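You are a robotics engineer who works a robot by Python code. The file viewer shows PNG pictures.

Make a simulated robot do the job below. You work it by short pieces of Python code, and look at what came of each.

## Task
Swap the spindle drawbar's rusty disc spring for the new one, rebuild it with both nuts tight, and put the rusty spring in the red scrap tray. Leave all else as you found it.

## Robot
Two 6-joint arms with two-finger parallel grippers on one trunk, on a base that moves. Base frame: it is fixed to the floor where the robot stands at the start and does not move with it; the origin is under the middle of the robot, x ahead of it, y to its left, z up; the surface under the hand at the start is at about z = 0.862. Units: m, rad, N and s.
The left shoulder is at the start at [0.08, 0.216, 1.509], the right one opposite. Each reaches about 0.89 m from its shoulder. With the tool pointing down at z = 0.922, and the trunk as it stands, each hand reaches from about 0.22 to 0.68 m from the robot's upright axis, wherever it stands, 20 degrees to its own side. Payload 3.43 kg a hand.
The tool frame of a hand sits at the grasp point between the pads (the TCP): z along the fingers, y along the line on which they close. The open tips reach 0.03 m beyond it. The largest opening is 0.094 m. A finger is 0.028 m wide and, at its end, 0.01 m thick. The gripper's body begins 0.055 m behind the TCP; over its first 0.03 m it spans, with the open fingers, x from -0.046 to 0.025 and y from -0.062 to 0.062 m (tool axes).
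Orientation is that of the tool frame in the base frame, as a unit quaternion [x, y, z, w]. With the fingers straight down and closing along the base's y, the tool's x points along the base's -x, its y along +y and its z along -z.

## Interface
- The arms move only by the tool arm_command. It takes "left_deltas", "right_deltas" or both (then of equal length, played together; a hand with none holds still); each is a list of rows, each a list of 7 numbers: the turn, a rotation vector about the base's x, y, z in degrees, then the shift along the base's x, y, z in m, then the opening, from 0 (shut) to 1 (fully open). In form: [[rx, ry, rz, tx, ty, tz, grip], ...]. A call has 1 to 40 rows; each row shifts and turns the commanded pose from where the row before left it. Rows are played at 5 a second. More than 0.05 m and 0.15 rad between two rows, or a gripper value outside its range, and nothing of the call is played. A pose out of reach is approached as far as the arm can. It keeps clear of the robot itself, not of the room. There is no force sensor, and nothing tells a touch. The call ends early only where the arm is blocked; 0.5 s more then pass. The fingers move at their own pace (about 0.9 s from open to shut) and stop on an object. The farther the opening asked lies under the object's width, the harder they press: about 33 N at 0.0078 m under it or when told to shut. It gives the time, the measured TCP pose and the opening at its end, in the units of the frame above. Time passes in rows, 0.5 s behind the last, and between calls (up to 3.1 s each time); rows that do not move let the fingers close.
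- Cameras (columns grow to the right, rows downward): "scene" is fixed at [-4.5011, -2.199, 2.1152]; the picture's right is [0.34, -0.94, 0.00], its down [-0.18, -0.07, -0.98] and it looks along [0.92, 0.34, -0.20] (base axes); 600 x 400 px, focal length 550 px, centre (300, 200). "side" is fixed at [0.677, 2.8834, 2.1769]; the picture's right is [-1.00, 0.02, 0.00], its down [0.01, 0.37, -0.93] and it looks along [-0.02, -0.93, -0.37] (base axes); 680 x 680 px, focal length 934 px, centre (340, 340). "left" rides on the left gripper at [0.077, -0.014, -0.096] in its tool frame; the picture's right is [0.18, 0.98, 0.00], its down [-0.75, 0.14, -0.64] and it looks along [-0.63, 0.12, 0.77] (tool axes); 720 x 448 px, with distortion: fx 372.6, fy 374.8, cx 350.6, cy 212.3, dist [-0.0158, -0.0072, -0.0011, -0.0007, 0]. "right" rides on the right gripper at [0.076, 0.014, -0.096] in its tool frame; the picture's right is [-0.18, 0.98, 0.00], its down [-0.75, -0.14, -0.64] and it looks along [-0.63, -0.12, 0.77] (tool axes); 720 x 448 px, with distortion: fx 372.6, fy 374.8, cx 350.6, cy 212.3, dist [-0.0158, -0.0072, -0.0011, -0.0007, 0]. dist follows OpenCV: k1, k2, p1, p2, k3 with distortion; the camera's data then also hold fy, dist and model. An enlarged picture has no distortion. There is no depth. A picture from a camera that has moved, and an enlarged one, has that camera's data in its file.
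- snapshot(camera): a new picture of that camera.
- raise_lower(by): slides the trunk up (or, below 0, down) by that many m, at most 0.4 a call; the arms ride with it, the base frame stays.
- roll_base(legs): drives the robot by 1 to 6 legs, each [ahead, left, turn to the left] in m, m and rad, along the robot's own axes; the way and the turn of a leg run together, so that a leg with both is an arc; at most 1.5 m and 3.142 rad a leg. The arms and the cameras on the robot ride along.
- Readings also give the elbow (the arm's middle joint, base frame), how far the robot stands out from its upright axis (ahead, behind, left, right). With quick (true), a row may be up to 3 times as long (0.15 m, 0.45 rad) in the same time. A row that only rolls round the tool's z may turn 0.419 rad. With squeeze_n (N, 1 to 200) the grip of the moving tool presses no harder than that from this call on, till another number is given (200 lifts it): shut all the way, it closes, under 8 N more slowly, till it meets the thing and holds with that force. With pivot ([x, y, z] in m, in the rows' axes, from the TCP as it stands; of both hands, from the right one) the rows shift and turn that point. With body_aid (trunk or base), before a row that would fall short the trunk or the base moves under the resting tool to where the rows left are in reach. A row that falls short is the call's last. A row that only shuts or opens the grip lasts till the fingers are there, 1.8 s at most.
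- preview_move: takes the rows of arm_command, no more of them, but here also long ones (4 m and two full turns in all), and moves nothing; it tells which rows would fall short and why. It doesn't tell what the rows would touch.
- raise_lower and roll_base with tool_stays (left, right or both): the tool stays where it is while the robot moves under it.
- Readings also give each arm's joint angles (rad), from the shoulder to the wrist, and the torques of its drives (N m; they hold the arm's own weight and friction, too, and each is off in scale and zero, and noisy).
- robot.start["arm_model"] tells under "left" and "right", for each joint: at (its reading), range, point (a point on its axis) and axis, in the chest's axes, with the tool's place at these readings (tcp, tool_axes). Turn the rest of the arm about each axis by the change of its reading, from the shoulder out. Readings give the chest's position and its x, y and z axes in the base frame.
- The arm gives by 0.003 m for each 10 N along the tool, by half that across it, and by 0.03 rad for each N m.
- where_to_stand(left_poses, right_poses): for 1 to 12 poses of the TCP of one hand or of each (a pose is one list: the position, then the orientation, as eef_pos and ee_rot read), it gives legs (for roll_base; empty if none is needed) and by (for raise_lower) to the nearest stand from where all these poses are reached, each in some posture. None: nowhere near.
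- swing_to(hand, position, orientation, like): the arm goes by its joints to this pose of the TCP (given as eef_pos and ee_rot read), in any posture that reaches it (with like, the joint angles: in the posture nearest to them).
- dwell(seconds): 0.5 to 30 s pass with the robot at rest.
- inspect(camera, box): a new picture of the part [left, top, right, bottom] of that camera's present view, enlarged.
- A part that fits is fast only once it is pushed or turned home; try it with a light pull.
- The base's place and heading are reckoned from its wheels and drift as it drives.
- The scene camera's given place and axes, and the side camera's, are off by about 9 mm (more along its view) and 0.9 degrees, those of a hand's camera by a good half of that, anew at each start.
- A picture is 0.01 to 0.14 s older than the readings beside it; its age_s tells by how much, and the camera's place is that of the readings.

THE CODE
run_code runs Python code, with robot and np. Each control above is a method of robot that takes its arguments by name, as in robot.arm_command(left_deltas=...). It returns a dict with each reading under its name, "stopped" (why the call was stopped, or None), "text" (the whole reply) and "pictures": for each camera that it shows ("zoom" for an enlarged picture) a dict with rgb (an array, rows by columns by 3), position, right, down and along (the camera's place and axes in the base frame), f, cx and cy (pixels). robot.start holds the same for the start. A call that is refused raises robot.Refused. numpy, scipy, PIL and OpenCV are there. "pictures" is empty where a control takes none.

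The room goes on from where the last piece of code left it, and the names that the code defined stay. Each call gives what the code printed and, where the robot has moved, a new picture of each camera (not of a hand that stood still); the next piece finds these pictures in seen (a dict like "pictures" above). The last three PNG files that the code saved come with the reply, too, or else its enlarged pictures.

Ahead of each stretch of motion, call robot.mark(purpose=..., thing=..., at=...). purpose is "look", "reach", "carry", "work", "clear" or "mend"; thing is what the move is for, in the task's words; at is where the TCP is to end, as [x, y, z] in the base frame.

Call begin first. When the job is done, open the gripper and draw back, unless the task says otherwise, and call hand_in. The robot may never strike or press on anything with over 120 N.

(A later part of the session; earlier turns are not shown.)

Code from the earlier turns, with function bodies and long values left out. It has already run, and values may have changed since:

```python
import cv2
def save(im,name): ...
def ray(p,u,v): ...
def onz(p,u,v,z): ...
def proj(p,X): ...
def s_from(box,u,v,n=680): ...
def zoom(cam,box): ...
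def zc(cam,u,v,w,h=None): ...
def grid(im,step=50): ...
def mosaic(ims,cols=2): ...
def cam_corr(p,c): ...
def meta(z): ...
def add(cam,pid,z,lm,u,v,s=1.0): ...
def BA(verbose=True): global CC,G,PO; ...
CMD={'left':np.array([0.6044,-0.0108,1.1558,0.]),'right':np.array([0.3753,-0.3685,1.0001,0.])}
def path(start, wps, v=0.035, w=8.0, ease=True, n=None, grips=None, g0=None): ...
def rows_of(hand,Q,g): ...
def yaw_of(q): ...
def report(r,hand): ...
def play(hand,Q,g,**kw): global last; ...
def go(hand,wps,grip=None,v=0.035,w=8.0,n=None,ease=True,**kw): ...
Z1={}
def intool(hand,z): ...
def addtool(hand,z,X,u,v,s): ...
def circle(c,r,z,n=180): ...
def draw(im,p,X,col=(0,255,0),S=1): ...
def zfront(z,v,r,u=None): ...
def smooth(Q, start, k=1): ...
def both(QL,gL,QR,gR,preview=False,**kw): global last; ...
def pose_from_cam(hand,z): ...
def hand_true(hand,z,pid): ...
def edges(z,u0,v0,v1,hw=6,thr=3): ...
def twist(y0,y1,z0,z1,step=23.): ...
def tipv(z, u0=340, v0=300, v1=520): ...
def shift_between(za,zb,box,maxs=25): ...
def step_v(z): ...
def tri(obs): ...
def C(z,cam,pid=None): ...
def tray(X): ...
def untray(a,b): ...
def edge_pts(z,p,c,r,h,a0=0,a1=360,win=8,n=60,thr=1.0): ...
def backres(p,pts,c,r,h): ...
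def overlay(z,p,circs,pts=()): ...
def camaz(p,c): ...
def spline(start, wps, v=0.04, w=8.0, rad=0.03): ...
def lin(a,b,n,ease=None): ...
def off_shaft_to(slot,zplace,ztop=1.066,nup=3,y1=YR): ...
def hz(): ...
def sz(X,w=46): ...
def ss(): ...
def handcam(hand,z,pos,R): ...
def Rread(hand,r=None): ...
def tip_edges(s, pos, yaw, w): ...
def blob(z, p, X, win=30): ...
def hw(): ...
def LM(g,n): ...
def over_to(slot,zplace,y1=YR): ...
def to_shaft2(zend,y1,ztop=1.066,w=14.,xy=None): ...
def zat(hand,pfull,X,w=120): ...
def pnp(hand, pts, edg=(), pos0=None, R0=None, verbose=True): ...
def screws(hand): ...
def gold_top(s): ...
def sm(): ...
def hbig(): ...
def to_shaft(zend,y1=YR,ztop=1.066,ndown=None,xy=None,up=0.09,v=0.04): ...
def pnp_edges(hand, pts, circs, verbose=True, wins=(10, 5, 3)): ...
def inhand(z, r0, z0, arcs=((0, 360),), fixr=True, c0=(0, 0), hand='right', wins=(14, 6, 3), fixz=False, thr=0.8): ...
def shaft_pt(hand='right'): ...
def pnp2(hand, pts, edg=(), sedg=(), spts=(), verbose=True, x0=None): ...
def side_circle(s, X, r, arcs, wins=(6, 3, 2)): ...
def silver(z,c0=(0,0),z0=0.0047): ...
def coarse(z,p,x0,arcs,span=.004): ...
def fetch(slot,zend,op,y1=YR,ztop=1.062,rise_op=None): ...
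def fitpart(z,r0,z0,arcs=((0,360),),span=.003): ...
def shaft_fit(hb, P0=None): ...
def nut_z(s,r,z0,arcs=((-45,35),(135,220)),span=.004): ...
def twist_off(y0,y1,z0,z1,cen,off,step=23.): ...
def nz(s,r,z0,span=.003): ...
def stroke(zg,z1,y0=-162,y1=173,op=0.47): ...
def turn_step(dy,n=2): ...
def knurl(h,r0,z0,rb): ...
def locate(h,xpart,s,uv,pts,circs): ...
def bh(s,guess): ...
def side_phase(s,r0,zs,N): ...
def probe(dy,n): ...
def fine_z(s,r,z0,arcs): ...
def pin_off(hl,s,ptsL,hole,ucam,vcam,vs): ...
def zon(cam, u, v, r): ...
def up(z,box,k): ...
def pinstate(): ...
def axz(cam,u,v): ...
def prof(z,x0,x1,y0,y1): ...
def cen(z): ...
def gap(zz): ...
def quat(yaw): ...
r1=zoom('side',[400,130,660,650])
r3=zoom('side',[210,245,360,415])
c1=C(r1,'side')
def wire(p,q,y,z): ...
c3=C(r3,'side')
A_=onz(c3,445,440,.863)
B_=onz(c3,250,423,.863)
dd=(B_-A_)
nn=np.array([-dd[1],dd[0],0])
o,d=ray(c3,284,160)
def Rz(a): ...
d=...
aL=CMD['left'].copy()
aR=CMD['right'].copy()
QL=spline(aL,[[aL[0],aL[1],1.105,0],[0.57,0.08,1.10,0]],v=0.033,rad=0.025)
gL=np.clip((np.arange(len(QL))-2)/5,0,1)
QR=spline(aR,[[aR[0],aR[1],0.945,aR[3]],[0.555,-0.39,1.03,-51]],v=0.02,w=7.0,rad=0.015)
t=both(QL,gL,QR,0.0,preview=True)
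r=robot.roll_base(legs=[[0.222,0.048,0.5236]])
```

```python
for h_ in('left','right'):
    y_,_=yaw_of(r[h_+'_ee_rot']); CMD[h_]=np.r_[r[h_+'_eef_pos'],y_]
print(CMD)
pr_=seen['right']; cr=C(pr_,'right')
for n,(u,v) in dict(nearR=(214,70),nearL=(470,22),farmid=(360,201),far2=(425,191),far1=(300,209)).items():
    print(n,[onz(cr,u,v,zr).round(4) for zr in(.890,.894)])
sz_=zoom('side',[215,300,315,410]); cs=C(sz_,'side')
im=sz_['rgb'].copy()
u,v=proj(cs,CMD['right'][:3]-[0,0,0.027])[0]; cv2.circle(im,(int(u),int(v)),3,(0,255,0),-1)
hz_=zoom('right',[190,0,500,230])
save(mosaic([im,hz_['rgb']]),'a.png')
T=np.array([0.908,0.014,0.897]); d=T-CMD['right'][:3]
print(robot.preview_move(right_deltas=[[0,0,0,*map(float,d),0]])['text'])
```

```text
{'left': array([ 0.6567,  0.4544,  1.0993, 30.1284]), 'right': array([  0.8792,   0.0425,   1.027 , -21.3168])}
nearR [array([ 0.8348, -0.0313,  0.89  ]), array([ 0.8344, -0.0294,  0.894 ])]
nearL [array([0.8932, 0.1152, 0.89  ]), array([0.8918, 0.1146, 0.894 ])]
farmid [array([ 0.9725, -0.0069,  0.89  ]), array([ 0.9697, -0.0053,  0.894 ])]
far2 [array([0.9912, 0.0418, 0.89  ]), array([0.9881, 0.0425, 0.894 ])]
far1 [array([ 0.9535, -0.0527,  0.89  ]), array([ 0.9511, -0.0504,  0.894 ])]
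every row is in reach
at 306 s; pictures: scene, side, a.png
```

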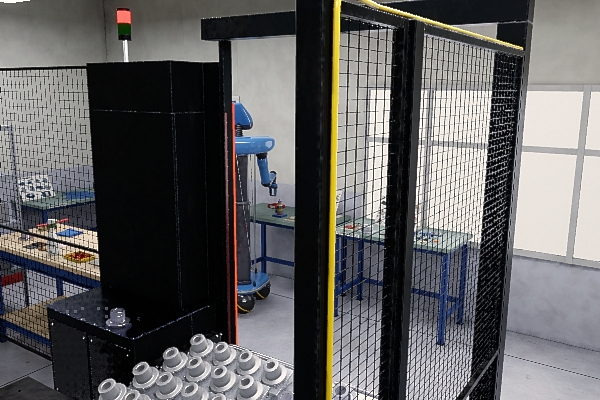

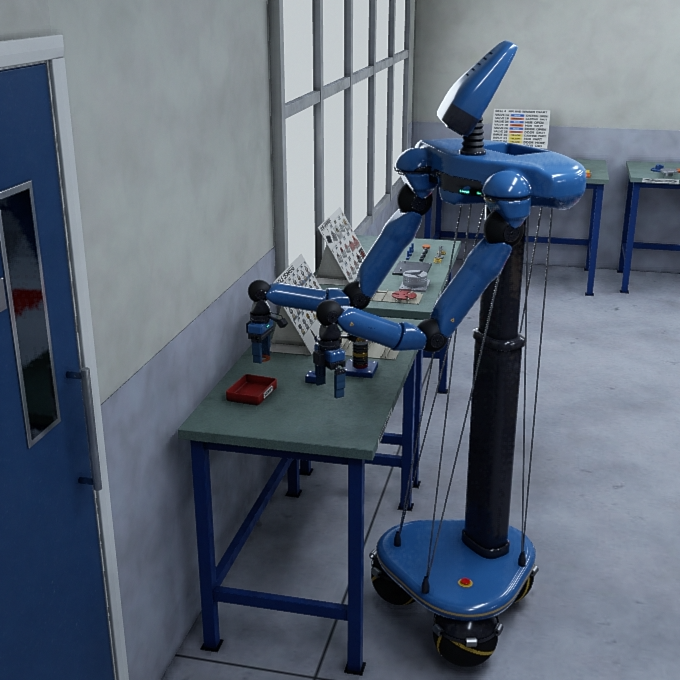

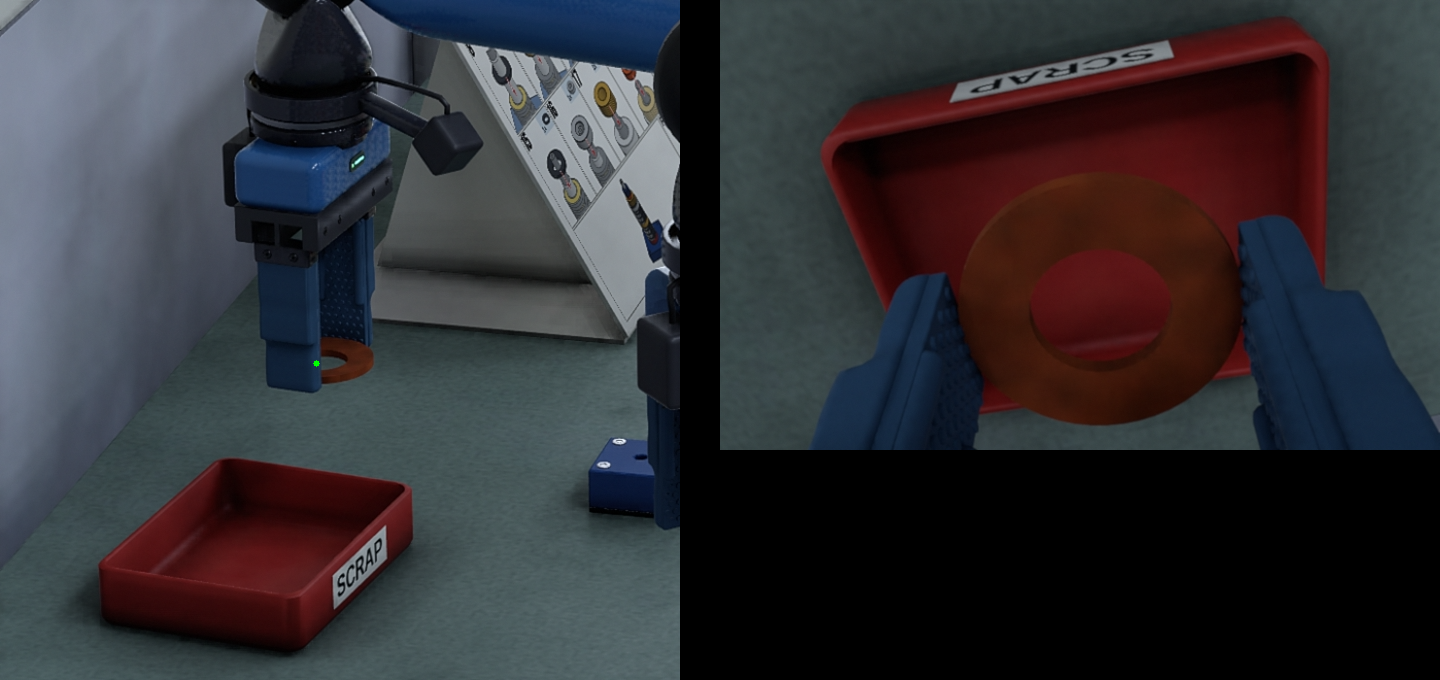

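```python
a=CMD['right'].copy(); T=[0.912,0.022,0.898,-21.5]
Q=spline(a,[[0.912,0.022,0.96,-21.5],[0.912,0.022,0.904,-21.5]],v=0.026,rad=0.03)
Q=np.vstack([Q,[0.912,0.022,0.900,-21.5],T]); print(Q.round(3))
t=robot.preview_move(right_deltas=rows_of('right',Q,0.0))['text']; print(t)
if 'every row is in reach' in t:
    robot.mark(purpose='carry',thing='rusty spring: set it down in the red scrap tray',at=T[:3])
    r=play('right',Q,0.0)
    sz_=zoom('side',[220,345,290,415]); hz_=zoom('right',[190,0,500,230])
    save(mosaic([sz_['rgb'],hz_['rgb']]),'a.png')
```

```text
[[  0.883   0.04    1.02  -21.337]
 [  0.892   0.035   1.002 -21.386]
 [  0.902   0.028   0.98  -21.443]
 [  0.909   0.024   0.958 -21.484]
 [  0.912   0.022   0.933 -21.5  ]
 [  0.912   0.022   0.913 -21.5  ]
 [  0.912   0.022   0.904 -21.5  ]
 [  0.912   0.022   0.9   -21.5  ]
 [  0.912   0.022   0.898 -21.5  ]]
every row is in reach
t=308.7 right cmd=[  0.912   0.022   0.898 -21.5  ] meas-cmd(mm)=[1.5 0.5 0.9] dyaw=0.18 ax=[-0.002   0.0004] w=0.0548 stop=None
   q [0.398, 0.646, 0.0, 0.597, 0.002, -1.243, 0.496] tau [0.59, 17.81, -0.12, 7.03, -0.01, -0.13, -0.05] base [0.2022, 0.0999, 0.521] chest [0.2046, 0.102, 1.5088]
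at 309 s; pictures: scene, right, side, a.png
```

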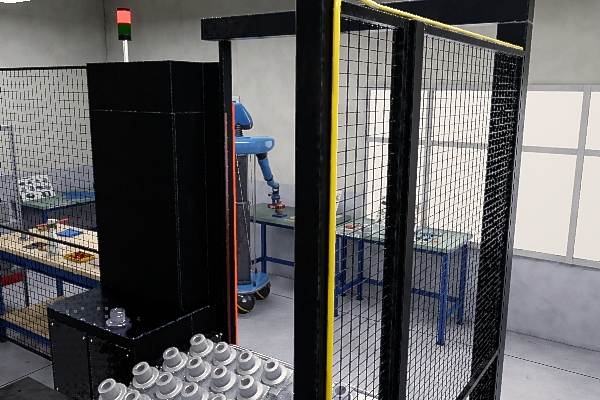

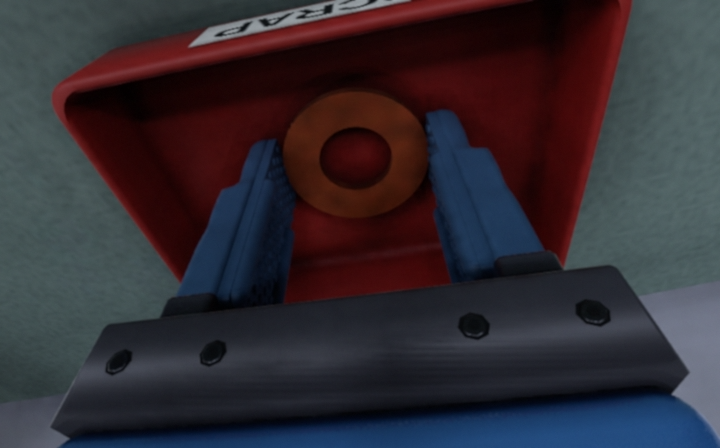

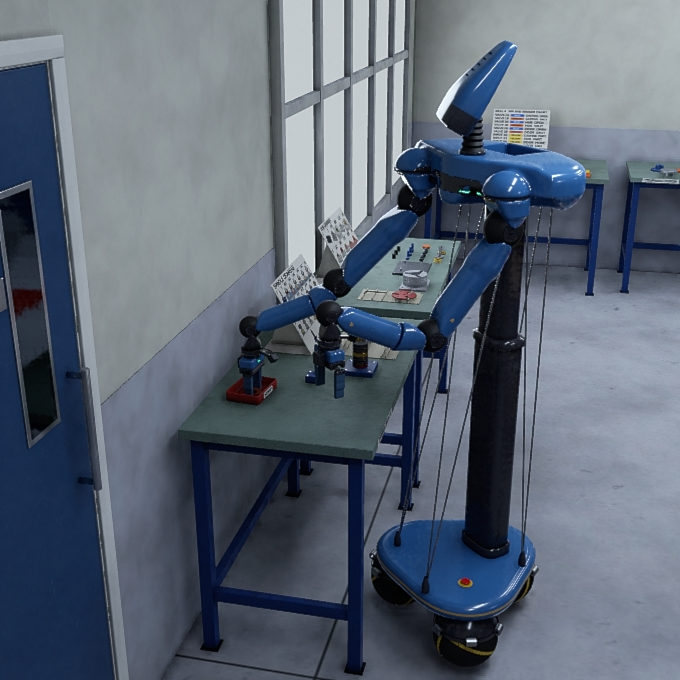

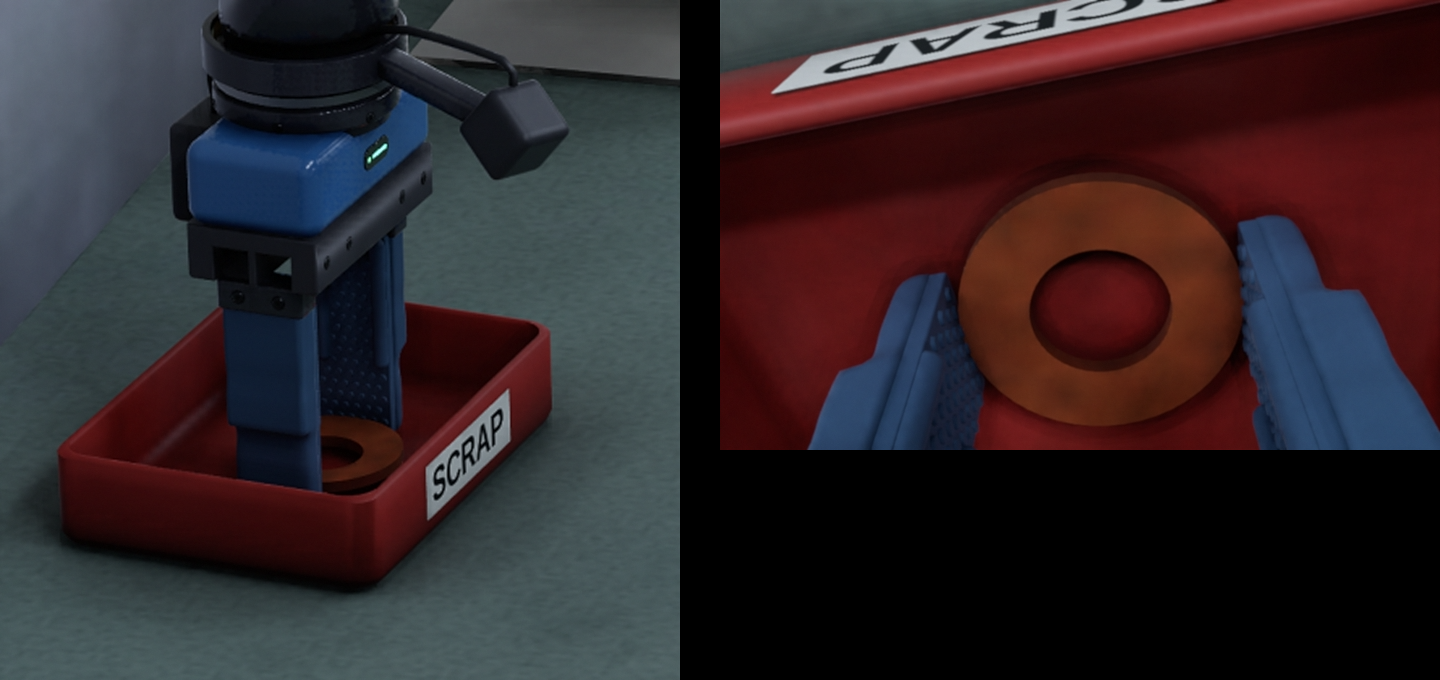

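```python
robot.mark(purpose='clear',thing='rusty spring: let go in the scrap tray and draw back',at=[0.85,0.04,1.06])
a=CMD['right'].copy(); b=a.copy(); b[2]=0.896
Q2=spline(b,[[b[0],b[1],0.96,b[3]],[0.85,0.04,1.06,b[3]]],v=0.03,rad=0.02)
Q=np.vstack([[b],[b],[b],Q2]); g=np.r_[0,0.74,0.74,np.clip(0.74+0.09*(np.arange(len(Q2))-2),0.74,1)]
t=robot.preview_move(right_deltas=rows_of('right',Q,g))['text']; print(t)
if 'every row is in reach' in t:
    r=play('right',Q,g)
    s1_=zoom('side',[215,330,315,420]); s2_=zc('side',360,350,60); s3_=zoom('scene',[255,185,305,225])
    save(mosaic([s1_['rgb'],s2_['rgb']]),'a.png'); save(s3_['rgb'],'b.png')
```

```text
every row is in reach
t=311.7 right cmd=[  0.85   0.04   1.06 -21.5 ] meas-cmd(mm)=[-0.3 -1.5  0.4] dyaw=0.30 ax=[ 0.0039 -0.0007] w=0.094 stop=None
   q [0.347, 0.374, 0.0, 1.569, 0.0, -1.939, 0.546] tau [0.42, 14.91, -0.06, 7.1, 0.01, -0.15, -0.01] base [0.2022, 0.0999, 0.521] chest [0.2025, 0.1022, 1.5086]
at 312 s; pictures: scene, right, side, a.png, b.png
```

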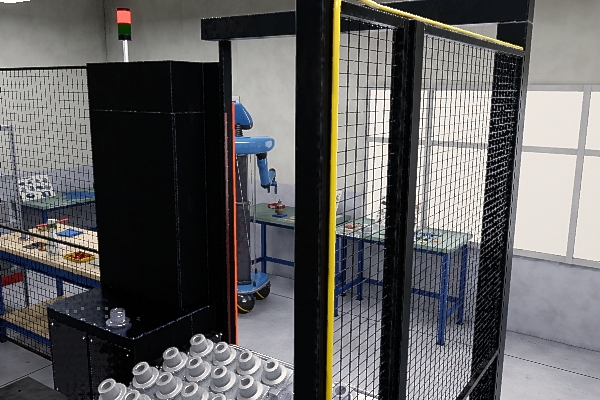

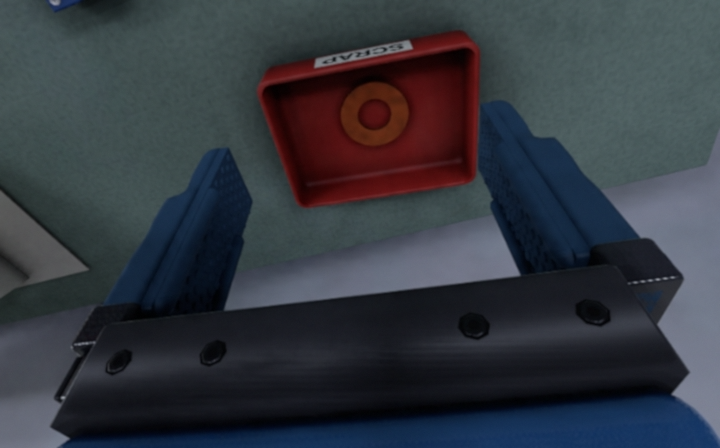

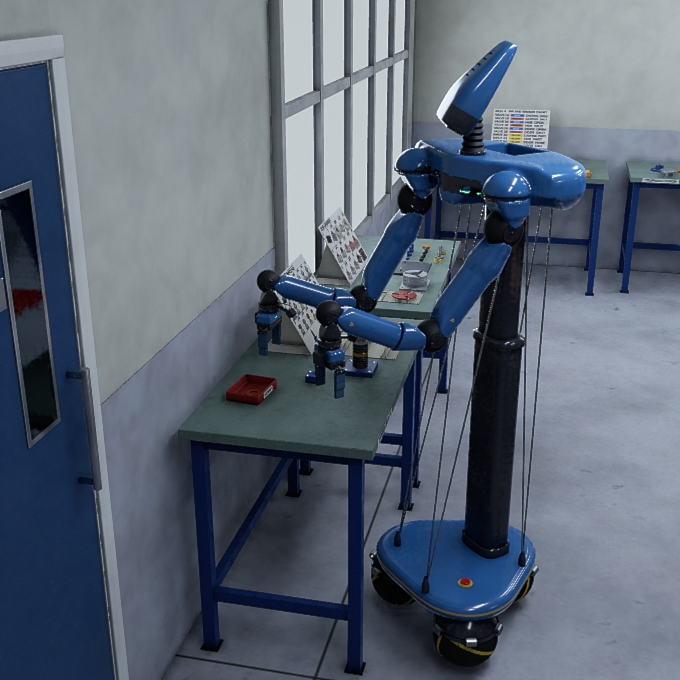

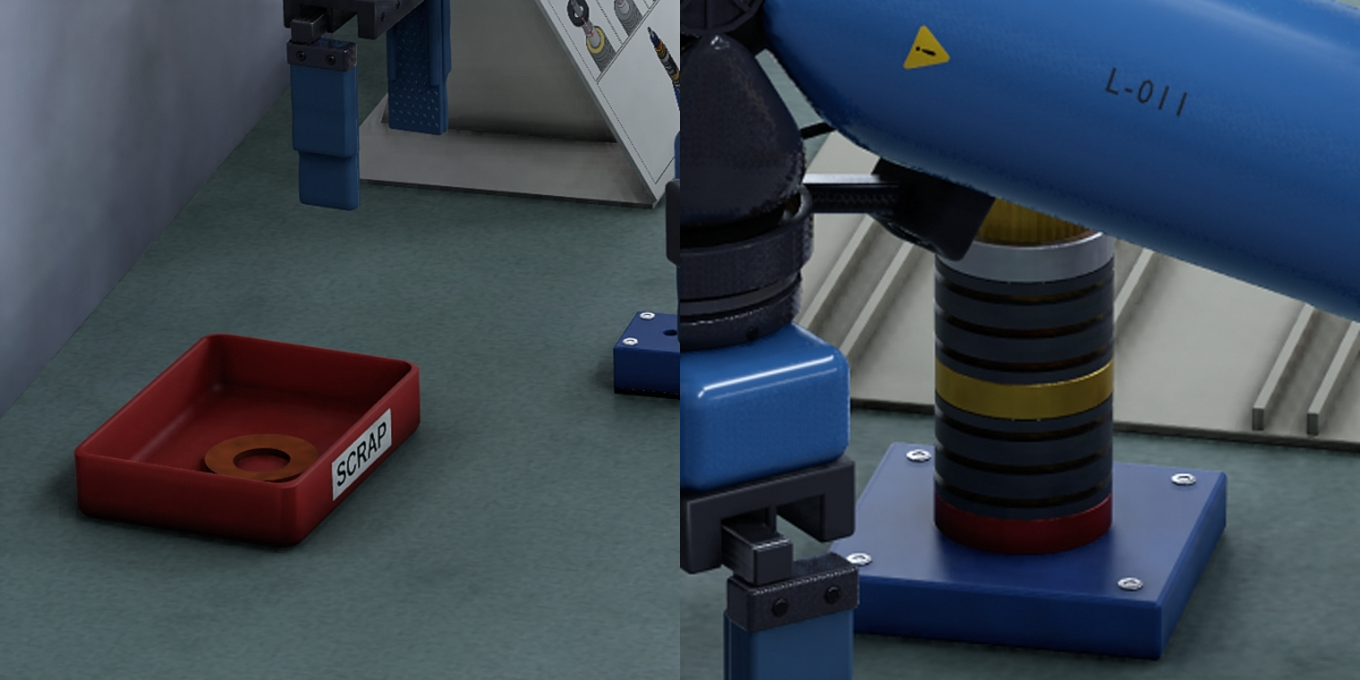

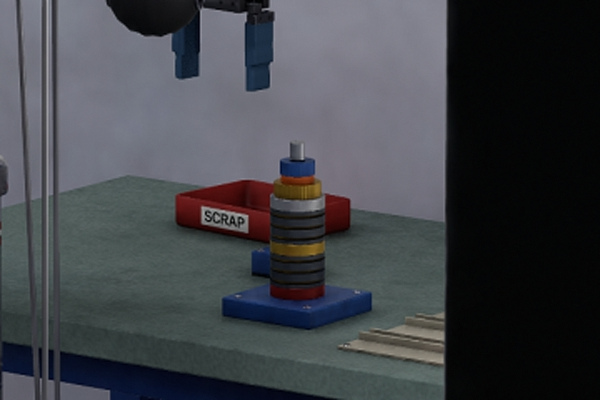

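Request:
hand_in()

```text
Handed in.
```

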